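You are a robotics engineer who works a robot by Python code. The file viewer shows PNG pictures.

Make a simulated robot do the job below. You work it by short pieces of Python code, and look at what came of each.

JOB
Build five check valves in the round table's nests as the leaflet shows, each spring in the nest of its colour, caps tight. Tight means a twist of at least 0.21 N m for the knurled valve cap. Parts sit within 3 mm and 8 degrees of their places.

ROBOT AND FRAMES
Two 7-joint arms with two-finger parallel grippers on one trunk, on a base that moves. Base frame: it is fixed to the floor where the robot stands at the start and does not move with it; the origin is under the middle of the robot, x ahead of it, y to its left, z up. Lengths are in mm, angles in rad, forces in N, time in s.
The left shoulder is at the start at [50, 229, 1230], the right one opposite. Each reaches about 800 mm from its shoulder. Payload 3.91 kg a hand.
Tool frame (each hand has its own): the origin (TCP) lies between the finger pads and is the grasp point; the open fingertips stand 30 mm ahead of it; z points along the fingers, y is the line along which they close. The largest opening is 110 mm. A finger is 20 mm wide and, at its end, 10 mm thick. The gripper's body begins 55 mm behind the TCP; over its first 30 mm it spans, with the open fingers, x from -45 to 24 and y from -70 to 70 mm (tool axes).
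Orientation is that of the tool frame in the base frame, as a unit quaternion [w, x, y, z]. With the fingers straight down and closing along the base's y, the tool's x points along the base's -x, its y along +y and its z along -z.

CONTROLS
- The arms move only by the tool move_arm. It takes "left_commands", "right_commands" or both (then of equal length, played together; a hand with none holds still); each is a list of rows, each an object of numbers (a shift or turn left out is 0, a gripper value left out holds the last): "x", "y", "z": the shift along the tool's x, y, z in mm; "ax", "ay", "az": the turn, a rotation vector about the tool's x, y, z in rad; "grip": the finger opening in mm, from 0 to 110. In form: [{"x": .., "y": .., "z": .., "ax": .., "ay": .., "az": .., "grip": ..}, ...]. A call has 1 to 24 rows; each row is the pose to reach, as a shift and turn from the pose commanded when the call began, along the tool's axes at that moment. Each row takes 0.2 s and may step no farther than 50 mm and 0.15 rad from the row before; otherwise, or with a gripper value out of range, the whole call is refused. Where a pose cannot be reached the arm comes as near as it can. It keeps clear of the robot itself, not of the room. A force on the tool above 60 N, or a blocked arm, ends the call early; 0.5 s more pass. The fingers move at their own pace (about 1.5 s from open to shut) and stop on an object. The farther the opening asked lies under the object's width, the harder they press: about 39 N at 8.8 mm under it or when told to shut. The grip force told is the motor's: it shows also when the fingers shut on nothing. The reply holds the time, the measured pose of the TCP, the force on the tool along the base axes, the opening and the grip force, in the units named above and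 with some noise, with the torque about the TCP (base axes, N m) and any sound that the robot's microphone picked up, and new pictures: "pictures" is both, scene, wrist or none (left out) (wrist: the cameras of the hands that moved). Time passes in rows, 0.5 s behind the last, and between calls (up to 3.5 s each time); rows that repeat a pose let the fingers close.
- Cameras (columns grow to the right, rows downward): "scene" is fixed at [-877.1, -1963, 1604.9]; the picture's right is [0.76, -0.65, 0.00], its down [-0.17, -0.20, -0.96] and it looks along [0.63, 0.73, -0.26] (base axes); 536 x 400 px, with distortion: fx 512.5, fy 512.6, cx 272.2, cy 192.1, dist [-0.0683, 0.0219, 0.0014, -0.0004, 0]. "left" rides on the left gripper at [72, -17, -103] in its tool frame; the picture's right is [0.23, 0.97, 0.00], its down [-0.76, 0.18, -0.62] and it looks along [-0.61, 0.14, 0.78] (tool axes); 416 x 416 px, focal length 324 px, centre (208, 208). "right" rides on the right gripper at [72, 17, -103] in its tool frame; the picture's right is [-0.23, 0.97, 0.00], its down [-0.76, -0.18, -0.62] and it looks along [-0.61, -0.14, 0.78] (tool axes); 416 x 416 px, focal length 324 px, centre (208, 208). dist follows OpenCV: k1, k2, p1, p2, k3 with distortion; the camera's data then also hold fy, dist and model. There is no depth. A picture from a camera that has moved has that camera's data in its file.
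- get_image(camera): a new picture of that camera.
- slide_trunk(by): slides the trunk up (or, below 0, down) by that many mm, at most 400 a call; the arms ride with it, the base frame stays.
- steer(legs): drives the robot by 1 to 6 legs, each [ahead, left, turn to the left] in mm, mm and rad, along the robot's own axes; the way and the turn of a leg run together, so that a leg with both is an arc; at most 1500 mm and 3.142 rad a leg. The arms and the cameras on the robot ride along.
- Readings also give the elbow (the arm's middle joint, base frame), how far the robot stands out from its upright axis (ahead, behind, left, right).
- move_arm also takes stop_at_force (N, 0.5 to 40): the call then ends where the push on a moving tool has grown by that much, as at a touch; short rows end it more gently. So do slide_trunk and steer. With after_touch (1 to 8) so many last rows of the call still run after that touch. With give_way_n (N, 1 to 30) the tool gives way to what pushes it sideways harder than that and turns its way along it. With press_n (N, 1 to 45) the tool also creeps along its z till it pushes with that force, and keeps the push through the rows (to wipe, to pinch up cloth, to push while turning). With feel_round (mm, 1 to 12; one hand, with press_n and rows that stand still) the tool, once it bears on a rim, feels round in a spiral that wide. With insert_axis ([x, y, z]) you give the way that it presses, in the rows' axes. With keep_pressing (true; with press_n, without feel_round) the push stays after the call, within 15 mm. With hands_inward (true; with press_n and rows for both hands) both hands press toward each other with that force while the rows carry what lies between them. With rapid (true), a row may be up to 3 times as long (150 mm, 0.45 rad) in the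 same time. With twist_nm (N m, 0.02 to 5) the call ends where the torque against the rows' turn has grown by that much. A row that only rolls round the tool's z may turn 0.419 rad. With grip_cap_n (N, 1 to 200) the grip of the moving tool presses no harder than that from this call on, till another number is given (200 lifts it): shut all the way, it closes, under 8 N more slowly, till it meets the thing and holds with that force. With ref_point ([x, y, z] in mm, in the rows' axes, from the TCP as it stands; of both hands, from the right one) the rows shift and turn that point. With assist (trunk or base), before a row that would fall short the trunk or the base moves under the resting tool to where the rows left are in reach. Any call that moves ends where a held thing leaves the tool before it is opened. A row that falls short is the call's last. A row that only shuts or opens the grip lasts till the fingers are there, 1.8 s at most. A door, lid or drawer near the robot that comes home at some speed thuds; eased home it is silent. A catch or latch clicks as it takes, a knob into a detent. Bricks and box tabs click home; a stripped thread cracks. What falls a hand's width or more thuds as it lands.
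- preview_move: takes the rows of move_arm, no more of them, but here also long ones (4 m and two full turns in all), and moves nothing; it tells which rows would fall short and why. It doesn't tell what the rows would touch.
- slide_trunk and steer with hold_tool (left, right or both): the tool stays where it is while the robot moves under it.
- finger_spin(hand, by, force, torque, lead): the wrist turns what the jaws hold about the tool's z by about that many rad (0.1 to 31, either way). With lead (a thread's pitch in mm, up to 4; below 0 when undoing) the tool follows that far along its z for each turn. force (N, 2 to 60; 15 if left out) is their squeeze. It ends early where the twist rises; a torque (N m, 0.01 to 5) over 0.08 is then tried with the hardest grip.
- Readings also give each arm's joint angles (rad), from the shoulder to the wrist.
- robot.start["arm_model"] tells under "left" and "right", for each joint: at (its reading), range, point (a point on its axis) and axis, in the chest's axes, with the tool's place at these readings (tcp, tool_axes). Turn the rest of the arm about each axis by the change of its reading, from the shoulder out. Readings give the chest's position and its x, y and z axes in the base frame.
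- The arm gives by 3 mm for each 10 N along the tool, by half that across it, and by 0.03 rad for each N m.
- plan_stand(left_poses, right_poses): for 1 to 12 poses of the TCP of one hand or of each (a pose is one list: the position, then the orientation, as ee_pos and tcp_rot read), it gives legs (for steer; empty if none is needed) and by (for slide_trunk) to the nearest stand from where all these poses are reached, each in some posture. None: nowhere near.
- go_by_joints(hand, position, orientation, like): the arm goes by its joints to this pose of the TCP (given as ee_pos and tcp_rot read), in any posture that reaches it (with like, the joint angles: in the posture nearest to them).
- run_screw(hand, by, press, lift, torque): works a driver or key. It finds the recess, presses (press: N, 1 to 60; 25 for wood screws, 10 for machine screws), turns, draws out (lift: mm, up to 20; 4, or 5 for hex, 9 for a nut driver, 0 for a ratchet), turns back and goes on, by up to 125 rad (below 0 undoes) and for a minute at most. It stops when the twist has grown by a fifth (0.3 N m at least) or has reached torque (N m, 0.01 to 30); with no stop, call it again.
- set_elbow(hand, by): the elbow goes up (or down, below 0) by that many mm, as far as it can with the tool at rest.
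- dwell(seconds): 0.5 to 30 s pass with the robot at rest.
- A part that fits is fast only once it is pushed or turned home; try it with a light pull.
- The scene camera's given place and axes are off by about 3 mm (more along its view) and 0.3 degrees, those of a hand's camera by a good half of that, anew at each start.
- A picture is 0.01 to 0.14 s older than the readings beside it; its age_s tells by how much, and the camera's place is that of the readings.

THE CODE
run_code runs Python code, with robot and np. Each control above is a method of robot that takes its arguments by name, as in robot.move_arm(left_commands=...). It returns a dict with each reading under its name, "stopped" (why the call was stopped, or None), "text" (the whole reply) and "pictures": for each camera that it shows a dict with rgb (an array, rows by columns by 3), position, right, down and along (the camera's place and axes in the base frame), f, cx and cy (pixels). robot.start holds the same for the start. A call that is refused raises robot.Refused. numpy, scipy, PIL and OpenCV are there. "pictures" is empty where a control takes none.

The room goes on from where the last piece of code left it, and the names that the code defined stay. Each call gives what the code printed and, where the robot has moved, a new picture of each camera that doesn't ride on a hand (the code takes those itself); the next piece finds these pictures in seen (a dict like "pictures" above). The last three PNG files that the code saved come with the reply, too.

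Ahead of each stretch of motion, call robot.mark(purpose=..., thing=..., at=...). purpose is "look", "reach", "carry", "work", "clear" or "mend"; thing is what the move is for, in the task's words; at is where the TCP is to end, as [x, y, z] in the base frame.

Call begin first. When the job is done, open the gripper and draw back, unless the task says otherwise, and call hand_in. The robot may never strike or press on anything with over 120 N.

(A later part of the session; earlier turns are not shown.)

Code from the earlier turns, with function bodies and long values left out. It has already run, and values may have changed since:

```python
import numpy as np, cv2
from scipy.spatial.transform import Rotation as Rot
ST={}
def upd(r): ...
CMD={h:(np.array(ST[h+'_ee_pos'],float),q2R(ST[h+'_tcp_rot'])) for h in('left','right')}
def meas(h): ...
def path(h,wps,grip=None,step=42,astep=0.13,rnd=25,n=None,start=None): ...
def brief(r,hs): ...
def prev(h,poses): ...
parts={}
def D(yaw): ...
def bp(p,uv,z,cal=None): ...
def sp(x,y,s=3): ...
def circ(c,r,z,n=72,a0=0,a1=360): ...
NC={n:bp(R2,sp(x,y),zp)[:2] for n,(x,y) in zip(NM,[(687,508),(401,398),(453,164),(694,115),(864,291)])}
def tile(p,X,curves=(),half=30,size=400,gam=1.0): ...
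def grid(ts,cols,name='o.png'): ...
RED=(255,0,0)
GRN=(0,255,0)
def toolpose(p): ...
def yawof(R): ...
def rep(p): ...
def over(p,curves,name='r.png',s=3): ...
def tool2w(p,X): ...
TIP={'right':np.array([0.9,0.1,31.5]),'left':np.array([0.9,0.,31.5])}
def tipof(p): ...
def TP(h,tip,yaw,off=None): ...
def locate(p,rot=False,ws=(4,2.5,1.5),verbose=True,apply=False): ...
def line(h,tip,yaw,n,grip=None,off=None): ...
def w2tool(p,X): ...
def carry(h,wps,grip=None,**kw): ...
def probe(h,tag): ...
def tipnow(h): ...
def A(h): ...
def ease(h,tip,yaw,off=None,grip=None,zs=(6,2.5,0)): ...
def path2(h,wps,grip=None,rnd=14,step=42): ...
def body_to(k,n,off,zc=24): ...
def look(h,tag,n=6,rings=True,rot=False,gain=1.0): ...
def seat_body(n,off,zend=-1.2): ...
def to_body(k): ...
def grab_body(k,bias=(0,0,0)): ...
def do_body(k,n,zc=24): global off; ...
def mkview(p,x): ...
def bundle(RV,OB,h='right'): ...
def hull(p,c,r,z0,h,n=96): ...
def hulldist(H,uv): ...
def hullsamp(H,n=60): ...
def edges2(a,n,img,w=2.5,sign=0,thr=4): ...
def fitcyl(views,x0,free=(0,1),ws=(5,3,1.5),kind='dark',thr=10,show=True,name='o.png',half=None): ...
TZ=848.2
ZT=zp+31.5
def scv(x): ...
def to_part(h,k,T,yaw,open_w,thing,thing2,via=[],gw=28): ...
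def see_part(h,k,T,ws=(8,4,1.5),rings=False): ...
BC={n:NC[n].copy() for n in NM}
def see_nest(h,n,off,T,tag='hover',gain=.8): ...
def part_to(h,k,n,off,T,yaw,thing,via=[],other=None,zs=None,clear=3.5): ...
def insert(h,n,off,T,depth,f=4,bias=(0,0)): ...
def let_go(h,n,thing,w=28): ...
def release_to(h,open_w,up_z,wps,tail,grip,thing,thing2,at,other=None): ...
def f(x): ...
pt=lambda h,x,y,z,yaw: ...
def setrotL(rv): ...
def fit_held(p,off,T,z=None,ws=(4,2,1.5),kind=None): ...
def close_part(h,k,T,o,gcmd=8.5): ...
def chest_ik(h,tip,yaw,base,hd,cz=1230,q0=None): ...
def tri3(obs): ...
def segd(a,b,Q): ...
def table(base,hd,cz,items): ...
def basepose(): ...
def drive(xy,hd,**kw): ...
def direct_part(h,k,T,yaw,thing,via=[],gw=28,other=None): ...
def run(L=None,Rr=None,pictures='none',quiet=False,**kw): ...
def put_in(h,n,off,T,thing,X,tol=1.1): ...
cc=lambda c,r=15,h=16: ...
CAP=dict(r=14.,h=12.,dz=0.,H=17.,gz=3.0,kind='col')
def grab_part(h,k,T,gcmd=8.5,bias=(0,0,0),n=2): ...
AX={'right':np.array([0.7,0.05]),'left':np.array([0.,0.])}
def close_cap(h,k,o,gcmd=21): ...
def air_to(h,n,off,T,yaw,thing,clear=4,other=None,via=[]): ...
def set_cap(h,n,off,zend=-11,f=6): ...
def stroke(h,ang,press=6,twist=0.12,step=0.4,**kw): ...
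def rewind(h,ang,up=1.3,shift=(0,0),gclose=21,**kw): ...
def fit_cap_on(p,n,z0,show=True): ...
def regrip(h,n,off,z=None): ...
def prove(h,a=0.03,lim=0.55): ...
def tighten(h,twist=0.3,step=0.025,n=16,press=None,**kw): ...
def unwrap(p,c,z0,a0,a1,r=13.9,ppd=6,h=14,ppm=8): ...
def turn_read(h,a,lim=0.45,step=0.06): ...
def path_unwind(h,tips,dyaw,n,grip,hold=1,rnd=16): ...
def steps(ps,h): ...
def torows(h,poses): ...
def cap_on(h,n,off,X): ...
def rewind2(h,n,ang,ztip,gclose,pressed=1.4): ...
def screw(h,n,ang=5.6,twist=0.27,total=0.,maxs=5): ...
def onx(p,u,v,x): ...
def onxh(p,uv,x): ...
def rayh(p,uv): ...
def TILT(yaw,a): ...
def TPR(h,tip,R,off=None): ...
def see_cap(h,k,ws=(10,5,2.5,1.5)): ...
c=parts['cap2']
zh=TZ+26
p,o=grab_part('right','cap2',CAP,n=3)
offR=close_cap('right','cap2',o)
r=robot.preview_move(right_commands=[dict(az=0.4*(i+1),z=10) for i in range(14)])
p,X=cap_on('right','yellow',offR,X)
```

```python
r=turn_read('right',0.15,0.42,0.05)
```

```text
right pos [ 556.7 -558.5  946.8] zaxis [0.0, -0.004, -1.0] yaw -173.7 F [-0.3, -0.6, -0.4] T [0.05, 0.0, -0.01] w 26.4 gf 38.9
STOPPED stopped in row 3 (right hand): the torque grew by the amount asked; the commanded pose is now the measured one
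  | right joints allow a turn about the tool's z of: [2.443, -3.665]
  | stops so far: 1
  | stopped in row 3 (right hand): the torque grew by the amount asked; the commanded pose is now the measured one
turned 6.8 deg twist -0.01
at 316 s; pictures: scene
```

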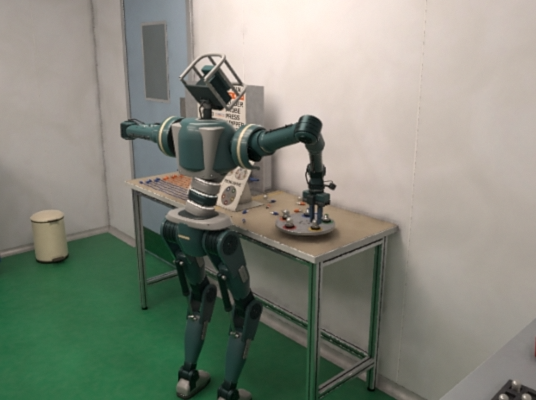

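```python
def cap_done(h,n,at):
    robot.mark(purpose='clear',thing='knurled valve cap',at=at)
    r=upd(robot.move_arm(**{h+'_commands':[dict(grip=44)]},pictures='none'));brief(r,[h])
    p=look(h,n+'done');CMD[h]=toolpose(p);return fit_cap_on(p,n,ZT-10.)
zc=cap_done('right','yellow',[*NC['yellow'],990])
print(ST['right_joint angles'],ST['right_elbow'])
TA=10;c=parts['cap3'];R3=TILT(1.5,TA)
t=tipnow('right');y0=yawof(CMD['right'][1]);dy=(1.5-y0)%360;print(y0,dy)
rp=path_unwind('right',[[t[0],t[1],958],[700,-400,965],[840,-175,950]],dy,16,44,hold=2)
st=(rp[-1][0],rp[-1][1])
rp=rp[:-2];st=(rp[-1][0],rp[-1][1])
rp+=path('right',[TPR('right',[c[0]-14,c[1]-12,925],R3),TPR('right',[c[0]-5,c[1],TZ+36],R3)],start=st,grip=44)+[(*TPR('right',[c[0]-4*k,c[1],TZ+27+4*k],R3),44) for k in(1,0)]
print(len(rp),steps(rp,'right'));prev('right',rp)
```

```text
right pos [ 556.7 -558.5  946.8] zaxis [0.0, -0.004, -1.0] yaw -173.7 F [-0.5, 0.1, -0.1] T [0.02, -0.01, -0.03] w 43.3 gf 0.1
  | right joints allow a turn about the tool's z of: [2.443, -3.665]
  | stops so far: 1
yellowdone shift [-0.72, 0.66, -0.09] rot mrad [0.0, -0.0, -0.0] rms 0.07 [('yellow', 42)]
yellowdone tip [556.49, -558.32, 914.86] yaw -173.67 tilt mrad [-0.3, -4.0] true-cmd [-1.0, 0.27, -0.14] camdata-cmd [-0.6, -0.9, -0.1] read-cmd [0.0, 0.0, 0.0]
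cap bottom - rim -9.82 med 0.29
[0.634, 2.049, -1.332, 2.388, -1.772, 0.866, 0.607] [373.6, -692.3, 1335.6]
-173.67078576960617 175.17078576960617
21 (np.float64(40.7), 0.24)
every row is in reach
at 316 s; pictures: scene, r.png
```

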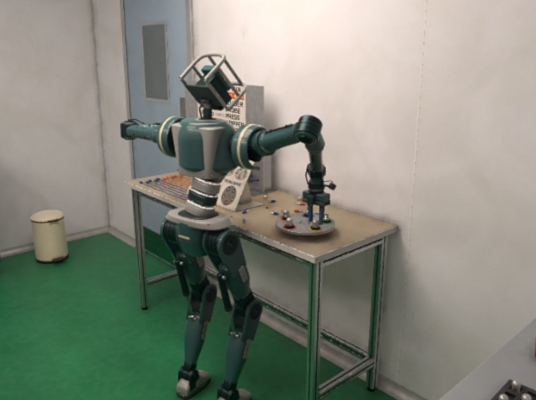

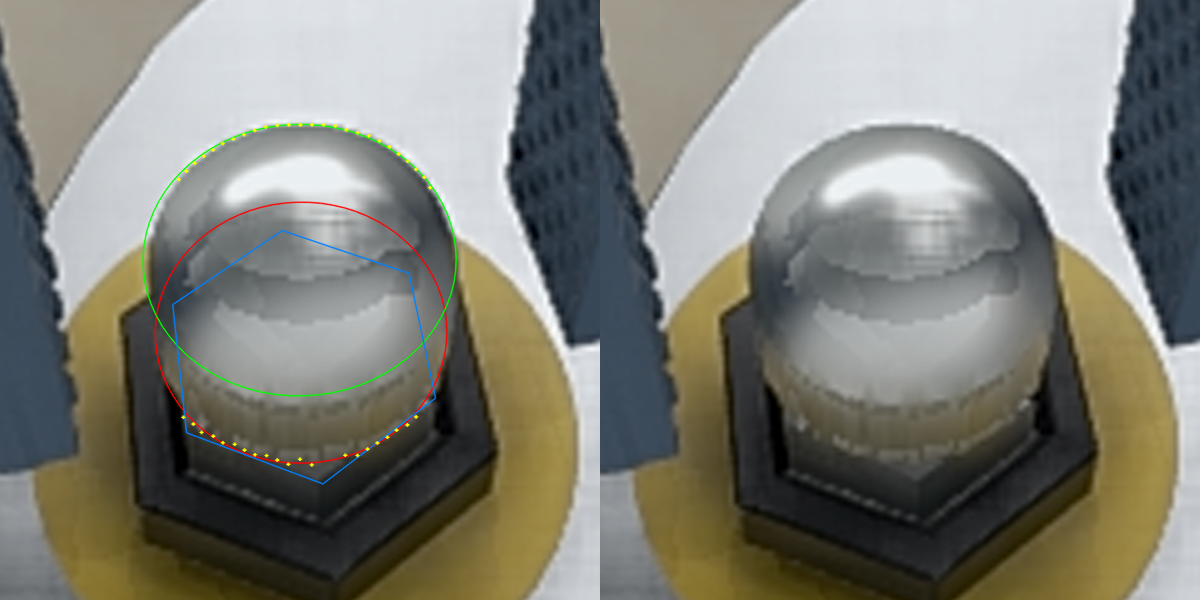

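```python
print(CAP,TIP,AX,TA,parts)
for r_ in rp: print(np.round(r_[0],1),round(yawof(r_[1]),1),r_[1][:,2].round(3),r_[2])
```

```text
{'r': np.float64(13.90776652390329), 'h': np.float64(13.544114480077178), 'dz': 0.0, 'H': 17.0, 'gz': 3.0, 'kind': 'col'} {'right': array([ 0.8,  0.1, 31.8]), 'left': array([ 0. ,  0. , 31.8])} {'right': array([0.7, 0.1]), 'left': array([0., 0.])} 10 {'cap1': array([781.6,  38.5]), 'cap2': array([830.6, -76.2]), 'cap3': array([ 897.6, -106.7]), 'cap4': array([ 839.9, -310.6]), 'pop1': array([ 847.2, -400.2]), 'syel': array([ 788.4, -478.9]), 'pop2': array([ 765.8, -530. ]), 'pop3': array([ 700.1, -636.7]), 'sor': array([ 731.2, -167.4]), 'sred': array([ 545.7, -301.1]), 'sblue': array([ 438.9, -288.7]), '?': array([ 663.4, -111.1,  872. ]), 'sgreen': array([440. , 237.3]), 'pop4': array([456.8, 178.3]), 'pop5': array([447.1,  64.7]), 'cap5': array([464.3, -17.9])}
[ 555.7 -558.3  968.4] -173.7 [ 0.  0. -1.] 44
[ 565.  -548.1  989.9] -173.7 [ 0.  0. -1.] 44
[ 588.1 -522.7  991.4] -166.8 [ 0.  0. -1.] 44
[ 611.6 -497.   992.5] -153.0 [ 0.  0. -1.] 44
[ 635.1 -471.4  993.7] -139.2 [ 0.  0. -1.] 44
[ 658.6 -445.7  994.8] -125.4 [ 0.  0. -1.] 44
[ 682.2 -420.   995.9] -111.6 [ 0.  0. -1.] 44
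[ 704.3 -393.2  996.2] -97.8 [ 0.  0. -1.] 44
[ 723.1 -363.8  994.3] -84.0 [ 0.  0. -1.] 44
[ 741.6 -334.2  992.4] -70.2 [ 0.  0. -1.] 44
[ 760.2 -304.6  990.4] -56.4 [ 0.  0. -1.] 44
[ 778.7 -275.   988.4] -42.6 [ 0.  0. -1.] 44
[ 797.2 -245.3  986.5] -28.8 [ 0.  0. -1.] 44
[ 815.7 -215.5  984.5] -15.1 [ 0.  0. -1.] 44
[ 829.2 -194.9  978.5] -11.5 [ 0. -0. -1.] 44
[ 850.8 -161.8  968.9] -5.8 [ 0.1 -0.  -1. ] 44
[ 871.7 -130.   957.5] -0.2 [ 0.2  0.  -1. ] 44
[ 884. -112.  933.] 1.5 [ 0.2  0.  -1. ] 44
[ 887.9 -106.9  915.7] 1.5 [ 0.2  0.  -1. ] 44
[ 888.9 -106.9  910.7] 1.5 [ 0.2  0.  -1. ] 44
[ 892.9 -106.9  906.7] 1.5 [ 0.2  0.  -1. ] 44
at 316 s; pictures: none, as the robot has not moved
```

```python
robot.mark(purpose='reach',thing='knurled valve cap',at=[892.9,-106.9,884])
r=run(Rr=rp,rapid=True)
print(ST['right_joint angles'],ST['right_elbow'])
p=see_cap('right','cap3');print(parts['cap3'],tipnow('right'))
```

```text
right pos [ 890.7 -105.8  906.9] zaxis [0.169, 0.007, -0.986] yaw 1.8 F [0.0, -1.2, -0.3] T [-0.01, -0.01, -0.03] w 43.3 gf 0.0
  | right joints allow a turn about the tool's z of: [5.411, -0.698]
  | stops so far: 1
[1.23, 0.072, -1.307, 0.737, -2.103, 1.361, -2.26] [658.1, -327.4, 1130.2]
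cap3hover tip [896.04, -106.08, 875.76] yaw 1.67 tilt mrad [171.0, 8.5] true-cmd [-1.48, 0.51, 0.57] camdata-cmd [-2.1, 0.5, 1.1] read-cmd [-2.2, 1.1, 0.2]
cyl [899.82, -107.07, 13.91, 848.2, 13.54] med 0.29 [56]
[ 899.8 -107.1] [ 896.6 -106.4  875.6]
at 321 s; pictures: scene, r.png
```

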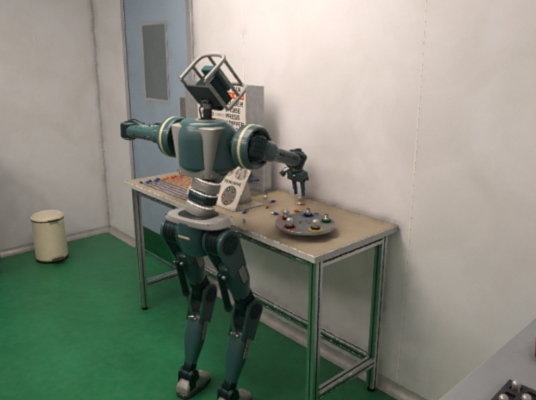

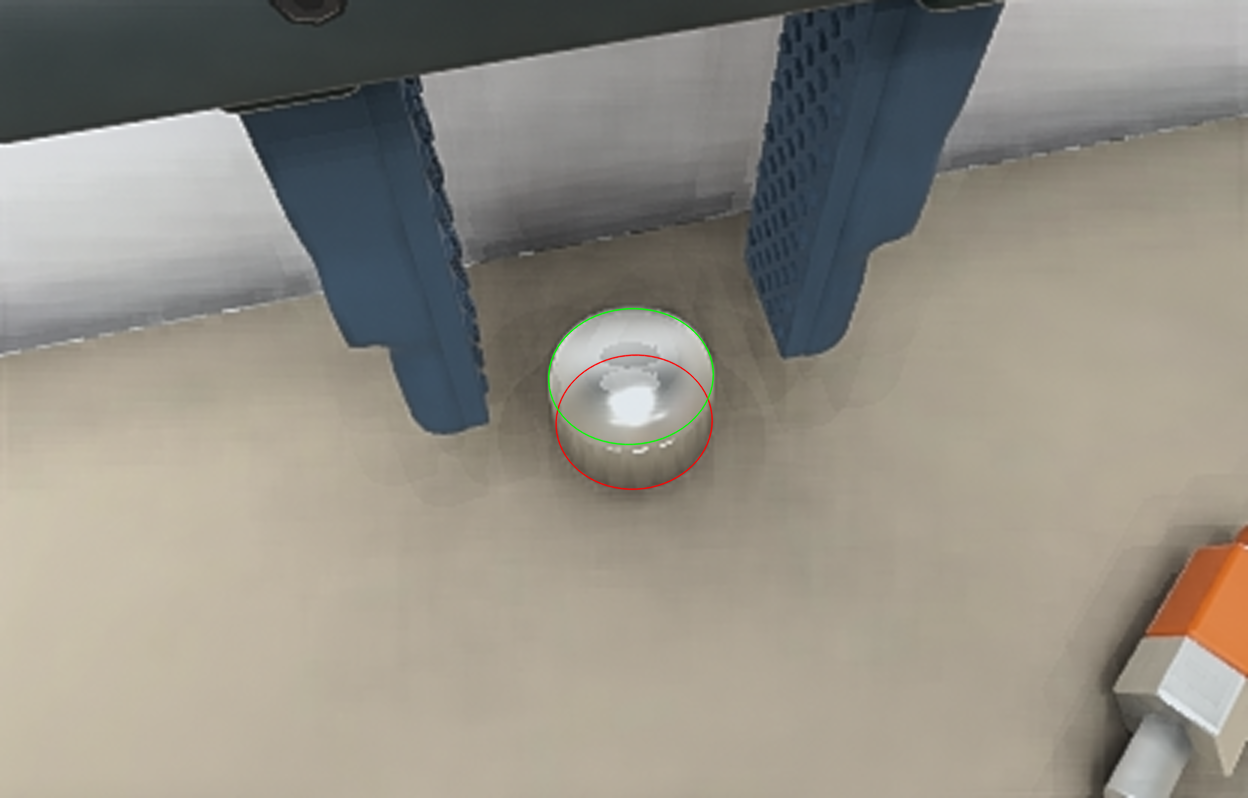

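```python
h='right'
R3=CMD[h][1].copy()
tgt=np.array([parts['cap3'][0]+0.6,parts['cap3'][1],TZ+4.0])
r=run(Rr=path(h,[TPR(h,tgt,R3)],n=3),stop_at_force=5)
assert not r['stopped']
p=look(h,'cap3low',rings=False,gain=.5)
x,_=fitcyl([p],[*parts['cap3'],CAP['r'],TZ,CAP['h']],kind='col',ws=(4,2,1.5),thr=6,name='r2.png')
o=w2tool(p,[*x[:2],TZ]);print('bottom in tool',o.round(2),'mid contact in tool',w2tool(p,[*x[:2],TZ+9]).round(2),'moved',x[:2]-parts['cap3'])
over(p,cc(x[:2],CAP['r'],CAP['h']),name='r.png')
```

```text
right pos [ 894.9 -106.6  885.4] zaxis [0.169, 0.009, -0.986] yaw 1.7 F [-0.5, -0.7, -0.5] T [-0.02, -0.01, 0.01] w 43.3 gf 0.0
  | right joints allow a turn about the tool's z of: [5.411, -0.698]
  | stops so far: 1
cap3low tip [899.61, -105.95, 852.81] yaw 1.74 tilt mrad [171.6, 7.1] true-cmd [-0.75, 1.04, 0.62] camdata-cmd [-1.2, 2.0, 0.4] read-cmd [-0.8, 0.6, 1.7]
cyl [899.8, -107.54, 13.91, 848.2, 13.54] med 0.42 [50]
bottom in tool [ 1.4 -1.6 36.4] mid contact in tool [-0.1 -1.5 27.5] moved [-0.  -0.5]
at 322 s; pictures: scene, r2.png, r.png
```

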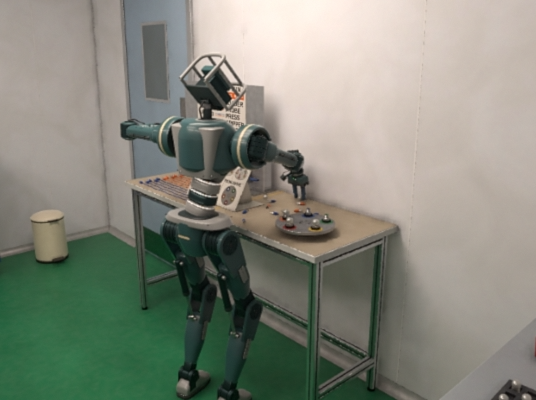

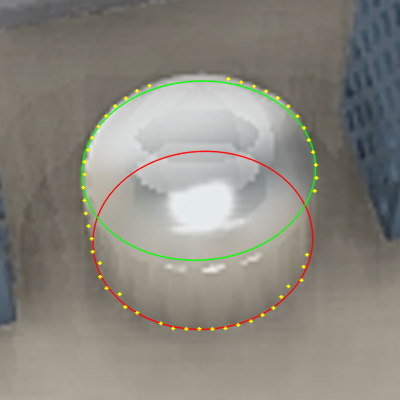

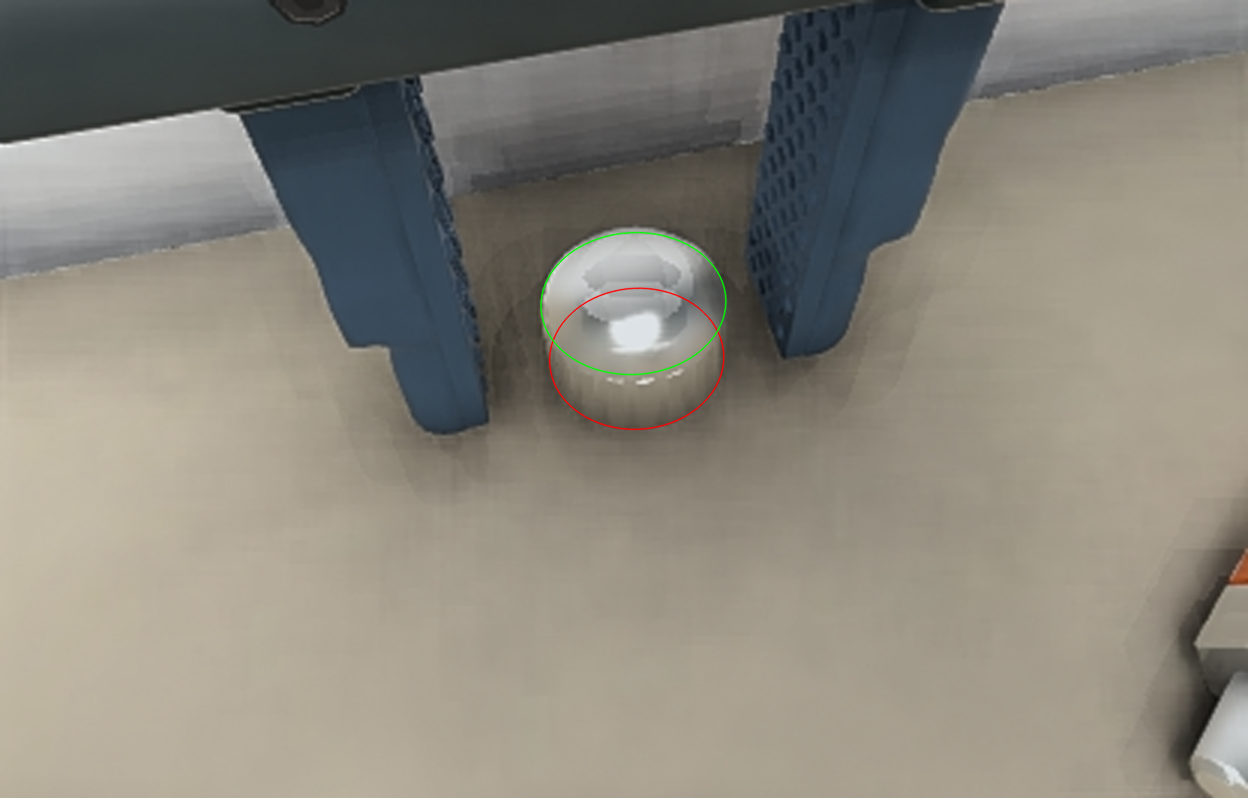

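```python
r=run(Rr=[(CMD[h][0]+CMD[h][1]@np.array([0,-0.8,0]),CMD[h][1],21)])
p=look(h,'cap3grip',rings=False,gain=0.5);o2=o.copy();o2[1]=TIP[h][1];off=fit_held(p,o2,CAP,TZ);X=tool2w(p,off)
im=tile(p,X,[(circ(X,CAP['r'],X[2]),RED),(circ(X,CAP['r'],X[2]+CAP['h']),GRN)],half=55,size=500,gam=.8)
grid([im,tile(p,X,half=55,size=500,gam=.8)],2,'r0.png');print(off,X)
Rg=toolpose(p)[1];upT=Rg.T@np.array([0,0,1.]);print('cap axis in tool',upT)
```

```text
right pos [ 895.8 -107.   883.7] zaxis [0.177, 0.005, -0.984] yaw 1.7 F [-0.2, 0.5, 0.8] T [-0.03, 0.01, 0.01] w 26.5 gf 24.2
  | right joints allow a turn about the tool's z of: [5.411, -0.698]
  | stops so far: 1
cap3grip tip [899.99, -106.77, 852.53] yaw 1.75 tilt mrad [174.6, 5.8] true-cmd [-0.11, 0.54, 0.02] camdata-cmd [-0.5, 0.9, 0.2] read-cmd [0.5, 0.5, -0.3]
held [1.2, 0.05, 36.09] res 0.52 0.52 26
[ 1.2  0.1 36.1] [ 900.3 -106.8  848.2]
cap axis in tool [-0.2  0.  -1. ]
at 323 s; pictures: scene, r0.png
```

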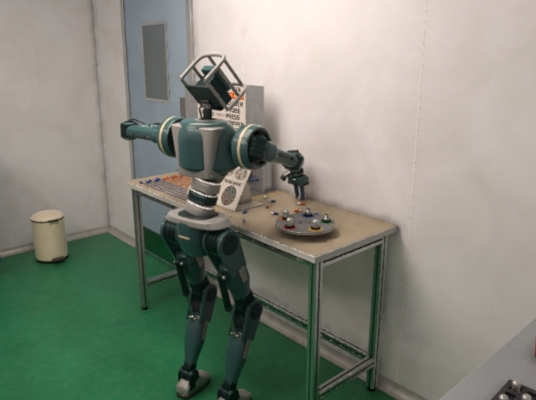

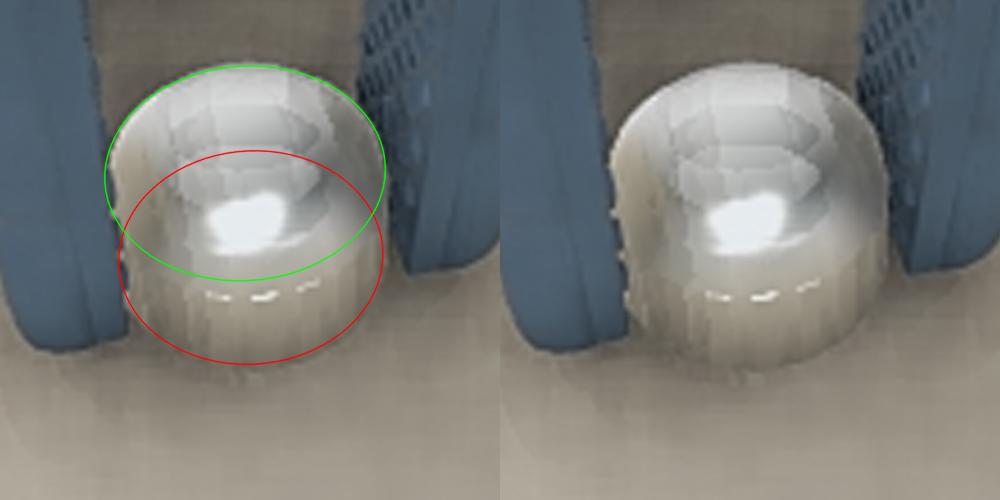

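```python
n='green';yaw=18
Rt=TILT(yaw,TA);R3=CMD[h][1]
c=CMD[h][0]+R3@off;d=BC[n]-c[:2];d/=np.linalg.norm(d)
ps=path(h,[TPR(h,[*c[:2],TZ+25],R3,off),TPR(h,[*(c[:2]+d*25),945],R3,off),TPR(h,[*(BC[n]-d*8),952],Rt,off),TPR(h,[*BC[n],ZT+4.5+11],Rt,off)],rnd=16)+[(*TPR(h,[*BC[n],ZT+4.5+z],Rt,off),None) for z in(5.5,2.2,0)]
print(len(ps),steps(ps,h));prev(h,ps)
robot.mark(purpose='carry',thing='knurled valve cap',at=[*NC[n],ZT+30])
r=run(Rr=ps);print(ST['right_joint angles'],ST['right_elbow'])
p,X=see_nest(h,n,off,CAP)
```

```text
19 (np.float64(37.8), 0.02)
every row is in reach
right pos [ 656.4 -524.2  960.2] zaxis [0.165, 0.053, -0.985] yaw 18.2 F [0.1, -0.7, -0.5] T [0.02, 0.0, 0.01] w 26.5 gf 23.4
  | right joints allow a turn about the tool's z of: [5.585, -0.349]
  | stops so far: 1
[0.845, 1.819, -1.278, 2.248, -1.792, 0.988, -2.681] [409.0, -703.9, 1274.2]
greenhover shift [0.42, -0.79, -0.69] rot mrad [-0.0, 0.0, 0.0] rms 0.12 [('blue', 45), ('green', 51)]
greenhover tip [660.12, -524.0, 928.54] yaw 18.17 tilt mrad [165.2, 54.7] true-cmd [2.11, -1.27, -1.96] camdata-cmd [2.2, -1.1, -1.9] read-cmd [2.9, 0.1, -1.8]
body in nest at [0.58, 0.08] 18
bottom - rim centre [2.11, -1.23, 2.54]
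at 327 s; pictures: scene, r.png
```

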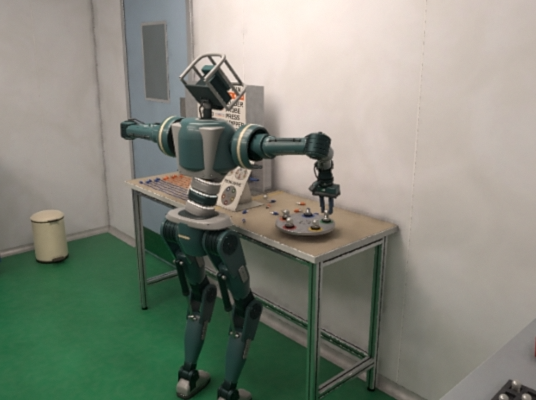

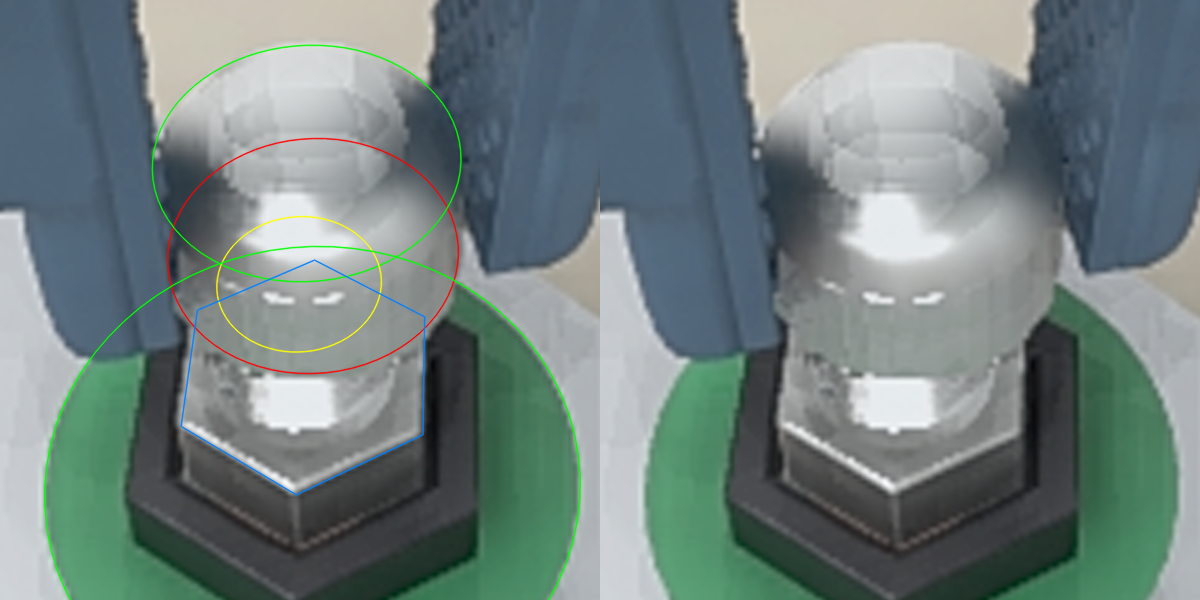

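```python
run(Rr=[(*TPR(h,[*BC[n],ZT+2.5],Rt,off),None)],quiet=True)
p,X=see_nest(h,n,off,CAP,gain=.7)
assert np.linalg.norm(X[:2]-BC[n])<1.8
r=run(Rr=[(*TPR(h,[*BC[n],ZT+z],Rt,off),None) for z in(1.5,-1,-3.5,-5.5,-7)],stop_at_force=8)
if r['bad']: CMD[h]=(meas(h)[0],Rt)
p,X=see_nest(h,n,off,CAP,'set',gain=1 if r['stopped'] else 0)
```

```text
greenhover shift [-0.05, 0.06, 0.06] rot mrad [-0.0, 0.0, -0.0] rms 0.11 [('blue', 45), ('green', 50)]
greenhover tip [658.48, -523.6, 928.52] yaw 18.21 tilt mrad [165.5, 53.2] true-cmd [0.46, -0.82, 0.02] camdata-cmd [0.8, -0.6, -0.4] read-cmd [0.6, -2.5, 0.6]
body in nest at [0.77, 0.11] 18
bottom - rim centre [0.47, -0.84, 2.52]
right pos [ 654.1 -524.1  951.5] zaxis [0.169, 0.054, -0.984] yaw 18.4 F [2.7, 0.5, -1.1] T [-0.02, -0.07, 0.0] w 26.5 gf 23.4
  | right joints allow a turn about the tool's z of: [5.585, -0.349]
  | stops so far: 1
greenset shift [-0.45, -0.66, 0.26] rot mrad [-0.0, 0.0, 0.0] rms 0.15 [('blue', 43), ('green', 45)]
greenset tip [658.11, -522.42, 919.91] yaw 18.18 tilt mrad [169.2, 55.7] true-cmd [-0.02, 0.28, 0.89] camdata-cmd [0.6, 2.0, 0.8] read-cmd [0.6, 0.2, 1.0]
body in nest at [-0.02, -0.03] 18
bottom - rim centre [0.13, 0.35, -6.09]
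at 329 s; pictures: scene, r.png
```

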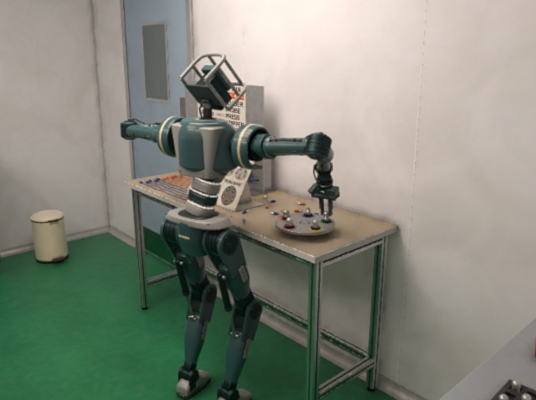

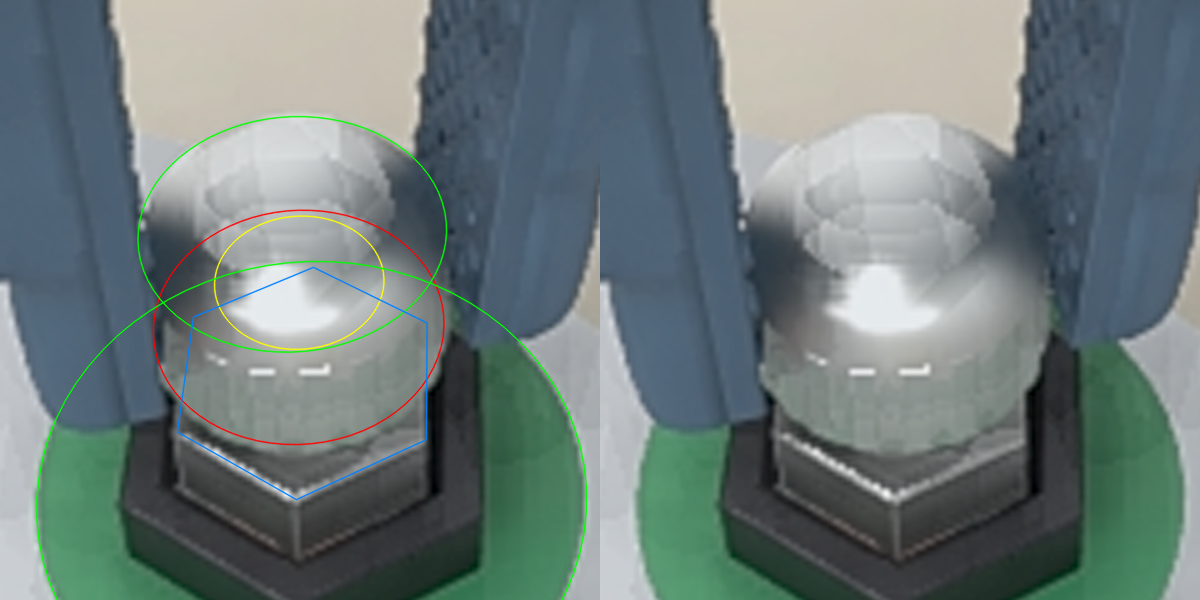

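```python
robot.mark(purpose='work',thing='knurled valve cap',at=[*NC[n],ZT+27])
tgt=TPR(h,[*BC[n],ZT-3],D(22),np.r_[AX[h],TIP[h][2]])
run(Rr=[(CMD[h][0],Rt,36)],quiet=True)
ps=path(h,[tgt],n=3,grip=36);print(steps(ps,h))
r=run(Rr=ps)
p=look(h,'greenup',gain=.7);z=fit_cap_on(p,n,ZT-6);print(tool2w(p,np.r_[AX[h],TIP[h][2]])-[*BC[n],ZT])
```

```text
(np.float64(2.6), 0.09)
right pos [ 657.8 -522.8  952.4] zaxis [0.0, 0.0, -1.0] yaw 22.5 F [1.1, 0.1, 0.6] T [0.01, 0.01, 0.0] w 35.7 gf 0.1
  | right joints allow a turn about the tool's z of: [5.76, -0.175]
  | stops so far: 1
greenup shift [-0.05, -0.06, 0.33] rot mrad [0.0, 0.0, -0.0] rms 0.10 [('blue', 48), ('green', 31)]
greenup tip [657.9, -522.49, 919.57] yaw 22.36 tilt mrad [0.5, 0.6] true-cmd [-0.36, 0.19, 0.87] camdata-cmd [-0.0, 0.8, 0.1] read-cmd [-1.2, -0.4, 1.9]
cap bottom - rim -5.70 med 0.40
[-0.3  0.2 -2.1]
at 331 s; pictures: scene, r.png
```

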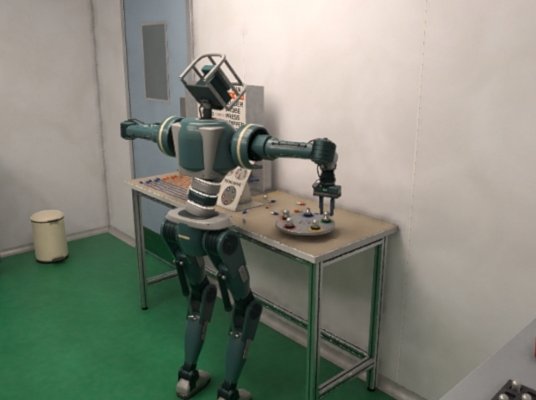

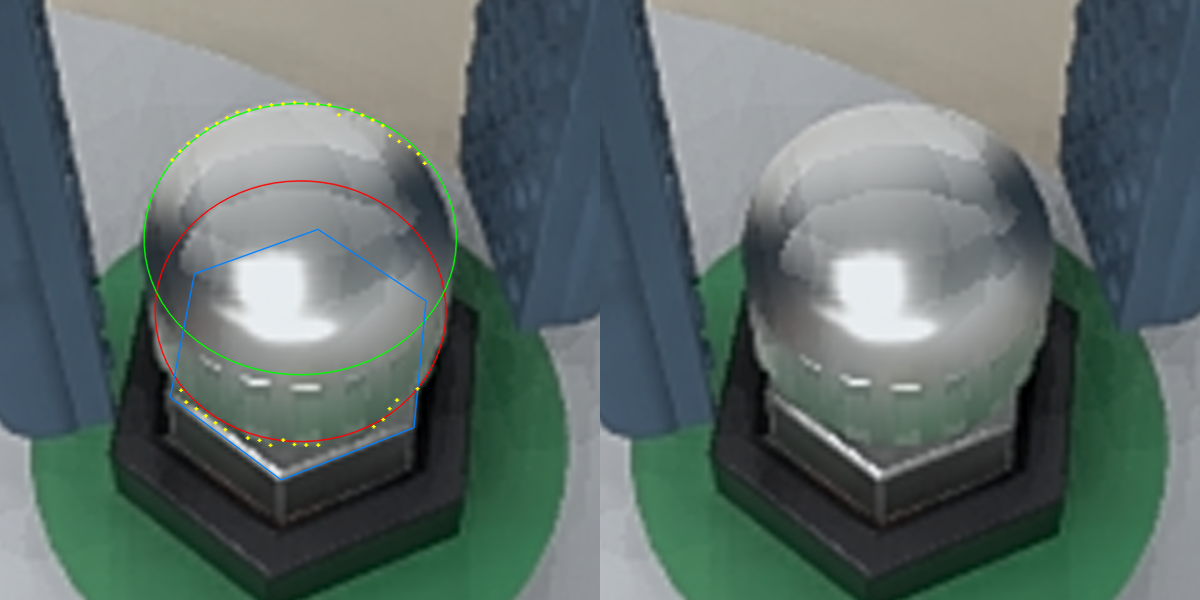

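```python
r=run(Rr=[(*TPR(h,[*BC[n],ZT-2.7],D(22),np.r_[AX[h],TIP[h][2]]),21)])
tot=screw(h,n,ang=5.6);print(tot,ST['right_joint angles'])
p=look(h,'greenscrewed',gain=0);z=fit_cap_on(p,n,ZT-9.5)
```

```text
right pos [ 658.3 -523.3  951.7] zaxis [0.0, 0.0, -1.0] yaw 22.5 F [-1.7, -1.1, 3.9] T [0.02, 0.09, 0.0] w 26.7 gf 24.1
  | right joints allow a turn about the tool's z of: [5.76, -0.175]
  | stops so far: 1
right pos [ 659.  -521.6  950.8] zaxis [-0.002, 0.003, -1.0] yaw 61.2 F [-1.2, 1.2, 4.0] T [0.02, 0.1, -0.01] w 26.6 gf 23.5
  | right joints allow a turn about the tool's z of: [0.175, -5.76]
  | stops so far: 1
rolled 5.60 dz -0.9
== total 5.61 rad [445.0, -701.2, 1250.2]
greenturn shift [0.07, 1.31, -1.29] rot mrad [-0.0, 0.0, 0.0] rms 0.11 [('blue', 29)]
greenturn tip [658.69, -521.21, 917.28] yaw 61.19 tilt mrad [-3.2, 0.1] true-cmd [0.22, 1.07, -1.72] camdata-cmd [0.3, -0.5, -1.0] read-cmd [0.0, 0.0, 0.0]
right pos [ 659.2 -523.   949.6] zaxis [-0.002, -0.0, -1.0] yaw 22.4 F [-0.4, 1.6, 0.6] T [0.06, 0.01, 0.02] w 27.0 gf 24.7
  | right joints allow a turn about the tool's z of: [5.76, -0.175]
  | stops so far: 1
right pos [ 657.8 -522.8  947.5] zaxis [-0.003, 0.001, -1.0] yaw 61.2 F [-2.6, 2.2, 4.4] T [0.09, 0.13, 0.04] w 26.6 gf 24.4
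  | right joints allow a turn about the tool's z of: [0.175, -5.76]
  | stops so far: 1
rolled 5.61 dz -2.1
== total 11.21 rad [445.4, -698.5, 1254.3]
greenturn shift [0.61, 0.76, -0.74] rot mrad [-0.0, -0.0, -0.0] rms 0.10 [('blue', 27)]
greenturn tip [658.11, -521.95, 915.19] yaw 61.11 tilt mrad [-0.4, 0.7] true-cmd [0.75, 1.51, -0.51] camdata-cmd [0.3, 1.7, 0.5] read-cmd [0.0, 0.0, 0.0]
right pos [ 660.4 -523.5  949.8] zaxis [-0.001, 0.006, -1.0] yaw 22.4 F [-1.6, 1.4, -0.6] T [0.07, 0.07, 0.04] w 27.3 gf 23.1
  | right joints allow a turn about the tool's z of: [5.76, -0.175]
  | stops so far: 1
right pos [ 659.1 -521.9  946.5] zaxis [-0.009, 0.004, -1.0] yaw 61.3 F [-3.8, 3.0, 4.0] T [0.04, 0.17, 0.01] w 27.3 gf 23.0
  | right joints allow a turn about the tool's z of: [0.175, -5.76]
  | stops so far: 1
rolled 5.60 dz -3.3
== total 16.82 rad [449.9, -697.7, 1258.3]
greenturn shift [0.36, 0.15, 0.33] rot mrad [-0.0, 0.0, -0.0] rms 0.09 [('blue', 27)]
greenturn tip [658.38, -522.58, 915.01] yaw 61.45 tilt mrad [-7.3, 2.1] true-cmd [-0.06, -0.07, 0.31] camdata-cmd [-0.9, -0.5, -0.0] read-cmd [0.0, 0.0, 0.0]
right pos [ 659.3 -523.   946.5] zaxis [0.002, 0.002, -1.0] yaw 22.3 F [-0.8, 2.5, 0.6] T [0.12, 0.04, 0.01] w 26.4 gf 39.3
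  | right joints allow a turn about the tool's z of: [5.76, -0.175]
  | stops so far: 1
right pos [ 658.3 -523.5  945.4] zaxis [-0.004, -0.0, -1.0] yaw -125.7 F [-1.9, 2.8, 0.0] T [0.06, 0.06, -0.13] w 26.3 gf 39.3
STOPPED stopped in row 8 (right hand): the torque grew by the amount asked; the commanded pose is now the measured one
  | right joints allow a turn about the tool's z of: [3.142, -2.793]
  | stops so far: 1
  | stopped in row 8 (right hand): the torque grew by the amount asked; the commanded pose is now the measured one
rolled 2.58 dz -1.1
== total 19.40 rad [452.5, -698.1, 1264.0]
19.399931187643595 [0.363, 1.719, -0.799, 2.14, -1.684, 1.136, -0.182]
greenscrewed shift [-0.89, 0.05, -0.22] rot mrad [-0.0, 0.0, -0.0] rms 0.13 [('red', 27), ('blue', 20)]
greenscrewed tip [657.66, -522.69, 913.16] yaw -125.81 tilt mrad [-4.2, 2.2] true-cmd [-1.01, 0.12, -0.43] camdata-cmd [-0.3, 0.2, -0.5] read-cmd [0.0, 0.0, 0.0]
cap bottom - rim -9.01 med 0.50
at 359 s; pictures: scene, r.png
```

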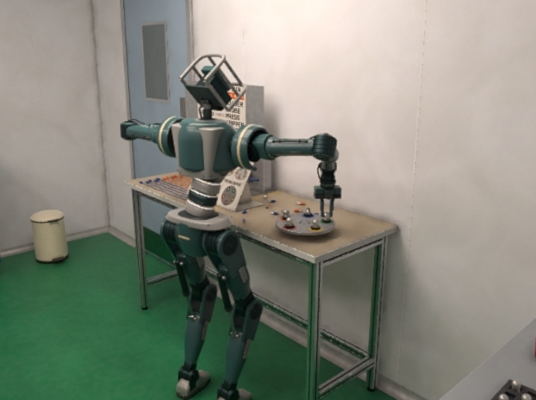

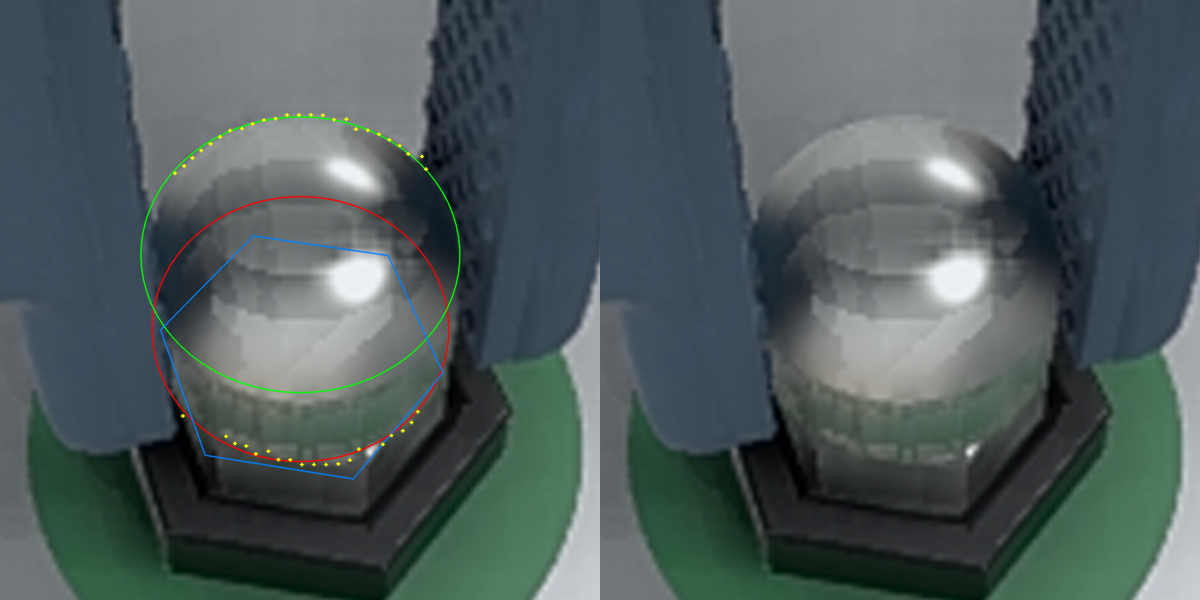

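```python
r=turn_read(h,0.15,0.48,0.05)
```

```text
right pos [ 658.1 -523.5  945.4] zaxis [-0.002, -0.001, -1.0] yaw -133.6 F [0.5, 0.4, 2.8] T [0.06, -0.06, 0.36] w 26.3 gf 38.4
  | right joints allow a turn about the tool's z of: [2.967, -2.967]
  | stops so far: 1
turned 7.8 deg twist 0.36
at 360 s; pictures: scene
```

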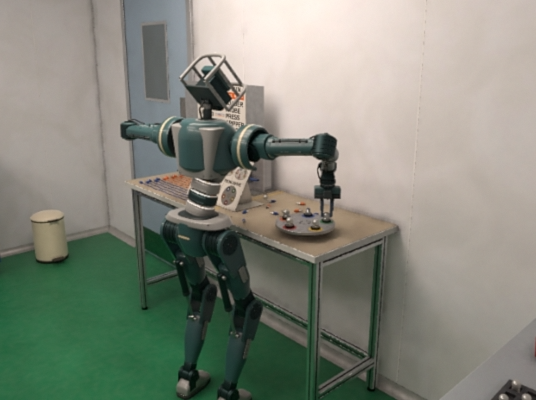

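```python
z=cap_done(h,n,[*NC[n],ZT+24])
print(tipnow('right'),tipnow('left'),ST['right_joint angles'],ST['left_joint angles'],ST['left_elbow'])
print({k:v for k,v in ST.items() if 'stands' in k or 'chest' in k or 'robot' in k})
for base,hd in[((215,-170),40),((215,-110),33),((240,-130),25),((235,-100),28),((250,-90),20),((260,-60),15),((230,-150),32)]:
    table(np.array(base,float),hd,1230,[('right','cap1',(781,34),TZ+3,65),('right','cap1',(781,34),TZ+3,40),('right','blue',NC['blue'],ZT-3,hd),('right','blue',NC['blue'],ZT-3,hd+15)])
```

```text
right pos [ 657.4 -523.8  942.6] zaxis [-0.004, 0.0, -1.0] yaw -134.1 F [0.8, -0.4, 0.2] T [0.03, 0.0, 0.01] w 44.4 gf 0.1
  | right joints allow a turn about the tool's z of: [2.967, -2.967]
  | stops so far: 1
greendone shift [-0.6, -0.28, -0.19] rot mrad [-0.0, 0.0, -0.0] rms 0.13 [('red', 12), ('blue', 23)]
greendone tip [657.07, -523.66, 911.71] yaw -134.09 tilt mrad [-3.5, 1.1] true-cmd [-1.51, -0.73, -1.89] camdata-cmd [-1.6, -0.8, -2.2] read-cmd [-0.7, -0.3, -2.8]
cap bottom - rim -8.93 med 0.37
[ 657.1 -523.7  911.7] [457.5 206.7 999.4] [0.361, 1.721, -0.805, 2.143, -1.689, 1.129, -0.035] [1.229, 1.59, -1.271, 2.396, 1.548, -1.538, -0.457] [194.3, 349.8, 1230.3]
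{'robot x, y, heading': [267.0, -188.9, 0.251], 'stands out': [393.0, 295.0, 602.0, 601.0], 'chest position': [264.5, -190.0, 1228.7], 'chest axes': [[0.9681, 0.2505, 0.0], [-0.2505, 0.9681, 0.0], [0.0, 0.0, 1.0]]}
stand [ 215. -170.] 40 1230
  r cap1    rel [ 565. -208.] err 0/0 reach 540 q [1.36, 0.5, -1.74, 1.11, -1.62, 1.25, -2.94] elbow [ 695. -237. 1168.] leaflet 88
  r cap1    rel [ 565. -208.] err 0/0 reach 540 q [1.36, 0.5, -1.74, 1.11, -1.62, 1.25, -2.51] elbow [ 695. -237. 1167.] leaflet 88
  r blue    rel [ 180. -470.] err 0/0 reach 289 q [1.29, 2.12, -1.77, 2.29, -1.76, 1.14, -2.94] elbow [ 471. -614. 1267.] leaflet 361
  r blue    rel [ 180. -470.] err 6/1 reach 281 q [-0.21, 2.34, -0.96, 2.32, -1.57, 0.23, -2.98] elbow [ 593. -458. 1426.] leaflet 356
stand [ 215. -110.] 33 1230
  r cap1    rel [ 553. -187.] err 0/0 reach 529 q [1.41, 0.48, -1.84, 1.18, -1.58, 1.2, -2.98] elbow [ 685. -229. 1180.] leaflet 82
  r cap1    rel [ 553. -187.] err 0/0 reach 530 q [1.36, 0.49, -1.75, 1.17, -1.64, 1.25, -2.55] elbow [ 683. -233. 1168.] leaflet 83
  r blue    rel [ 203. -495.] err 0/0 reach 320 q [0.96, 2.04, -1.52, 2.17, -1.63, 1.01, -2.98] elbow [ 455. -568. 1300.] leaflet 361
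  r blue    rel [ 203. -495.] err 14/4 reach 302 q [-0.18, 2.27, -0.91, 2.24, -1.57, 0.33, -2.98] elbow [ 554. -458. 1413.] leaflet 346
stand [ 240. -130.] 25 1230
  r cap1    rel [560. -80.] err 4/1 reach 550 q [1.4, 0.21, -1.84, 1.04, -1.57, 1.22, -2.98] elbow [ 675. -231. 1173.] leaflet 76
  r cap1    rel [560. -80.] err 0/0 reach 555 q [1.35, 0.21, -1.74, 1.0, -1.64, 1.27, -2.59] elbow [ 673. -231. 1160.] leaflet 78
  r blue    rel [ 256. -433.] err 0/0 reach 305 q [1.37, 1.82, -1.75, 2.23, -1.77, 1.25, -2.71] elbow [ 458. -618. 1238.] leaflet 361
  r blue    rel [ 256. -433.] err 0/0 reach 304 q [1.37, 1.82, -1.75, 2.23, -1.77, 1.24, -2.97] elbow [ 458. -617. 1238.] leaflet 361
stand [ 235. -100.] 28 1230
  r cap1    rel [ 545. -138.] err 0/0 reach 528 q [1.37, 0.4, -1.76, 1.18, -1.65, 1.25, -2.97] elbow [ 688. -234. 1167.] leaflet 85
  r cap1    rel [ 545. -138.] err 0/0 reach 529 q [1.36, 0.4, -1.76, 1.18, -1.65, 1.25, -2.54] elbow [ 687. -235. 1166.] leaflet 85
  r blue    rel [ 223. -475.] err 0/0 reach 315 q [1.34, 1.97, -1.75, 2.19, -1.73, 1.2, -2.9] elbow [ 435. -585. 1250.] leaflet 361
  r blue    rel [ 223. -475.] err 9/2 reach 304 q [-0.01, 2.15, -0.87, 2.23, -1.57, 0.57, -2.98] elbow [ 524. -509. 1387.] leaflet 350
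stand [250. -90.] 20 1230
  r cap1    rel [541. -65.] err 4/1 reach 537 q [1.42, 0.21, -1.87, 1.12, -1.57, 1.2, -2.98] elbow [ 676. -229. 1179.] leaflet 76
  r cap1    rel [541. -65.] err 0/0 reach 543 q [1.36, 0.22, -1.76, 1.09, -1.65, 1.27, -2.59] elbow [ 673. -231. 1161.] leaflet 78
  r blue    rel [ 270. -443.] err 0/0 reach 321 q [1.39, 1.79, -1.75, 2.17, -1.74, 1.25, -2.74] elbow [ 434. -593. 1235.] leaflet 361
  r blue    rel [ 270. -443.] err 0/0 reach 320 q [0.85, 1.8, -1.29, 2.17, -1.69, 1.13, -2.98] elbow [ 447. -588. 1268.] leaflet 361
stand [260. -60.] 15 1230
  r cap1    rel [528. -44.] err 6/1 reach 530 q [1.44, 0.18, -1.91, 1.18, -1.57, 1.18, -2.98] elbow [ 672. -226. 1183.] leaflet 73
  r cap1    rel [528. -44.] err 0/0 reach 537 q [1.36, 0.19, -1.77, 1.13, -1.66, 1.27, -2.61] elbow [ 668. -229. 1161.] leaflet 76
  r blue    rel [ 290. -445.] err 0/0 reach 336 q [1.41, 1.73, -1.75, 2.11, -1.73, 1.27, -2.74] elbow [ 419. -575. 1231.] leaflet 362
  r blue    rel [ 290. -445.] err 0/0 reach 335 q [0.75, 1.74, -1.16, 2.11, -1.68, 1.16, -2.98] elbow [ 430. -571. 1261.] leaflet 361
stand [ 230. -150.] 32 1230
  r cap1    rel [ 565. -136.] err 0/0 reach 547 q [1.36, 0.34, -1.74, 1.05, -1.63, 1.26, -2.98] elbow [ 686. -235. 1164.] leaflet 84
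  r cap1    rel [ 565. -136.] err 0/0 reach 547 q [1.36, 0.34, -1.74, 1.05, -1.63, 1.26, -2.54] elbow [ 686. -235. 1163.] leaflet 84
  r blue    rel [ 220. -449.] err 0/0 reach 294 q [1.33, 1.96, -1.76, 2.27, -1.77, 1.2, -2.8] elbow [ 466. -619. 1250.] leaflet 361
  r blue    rel [ 220. -449.] err 1/0 reach 292 q [0.13, 2.1, -0.93, 2.28, -1.59, 0.67, -2.98] elbow [ 534. -555. 1374.] leaflet 360
at 360 s; pictures: scene, r.png
```

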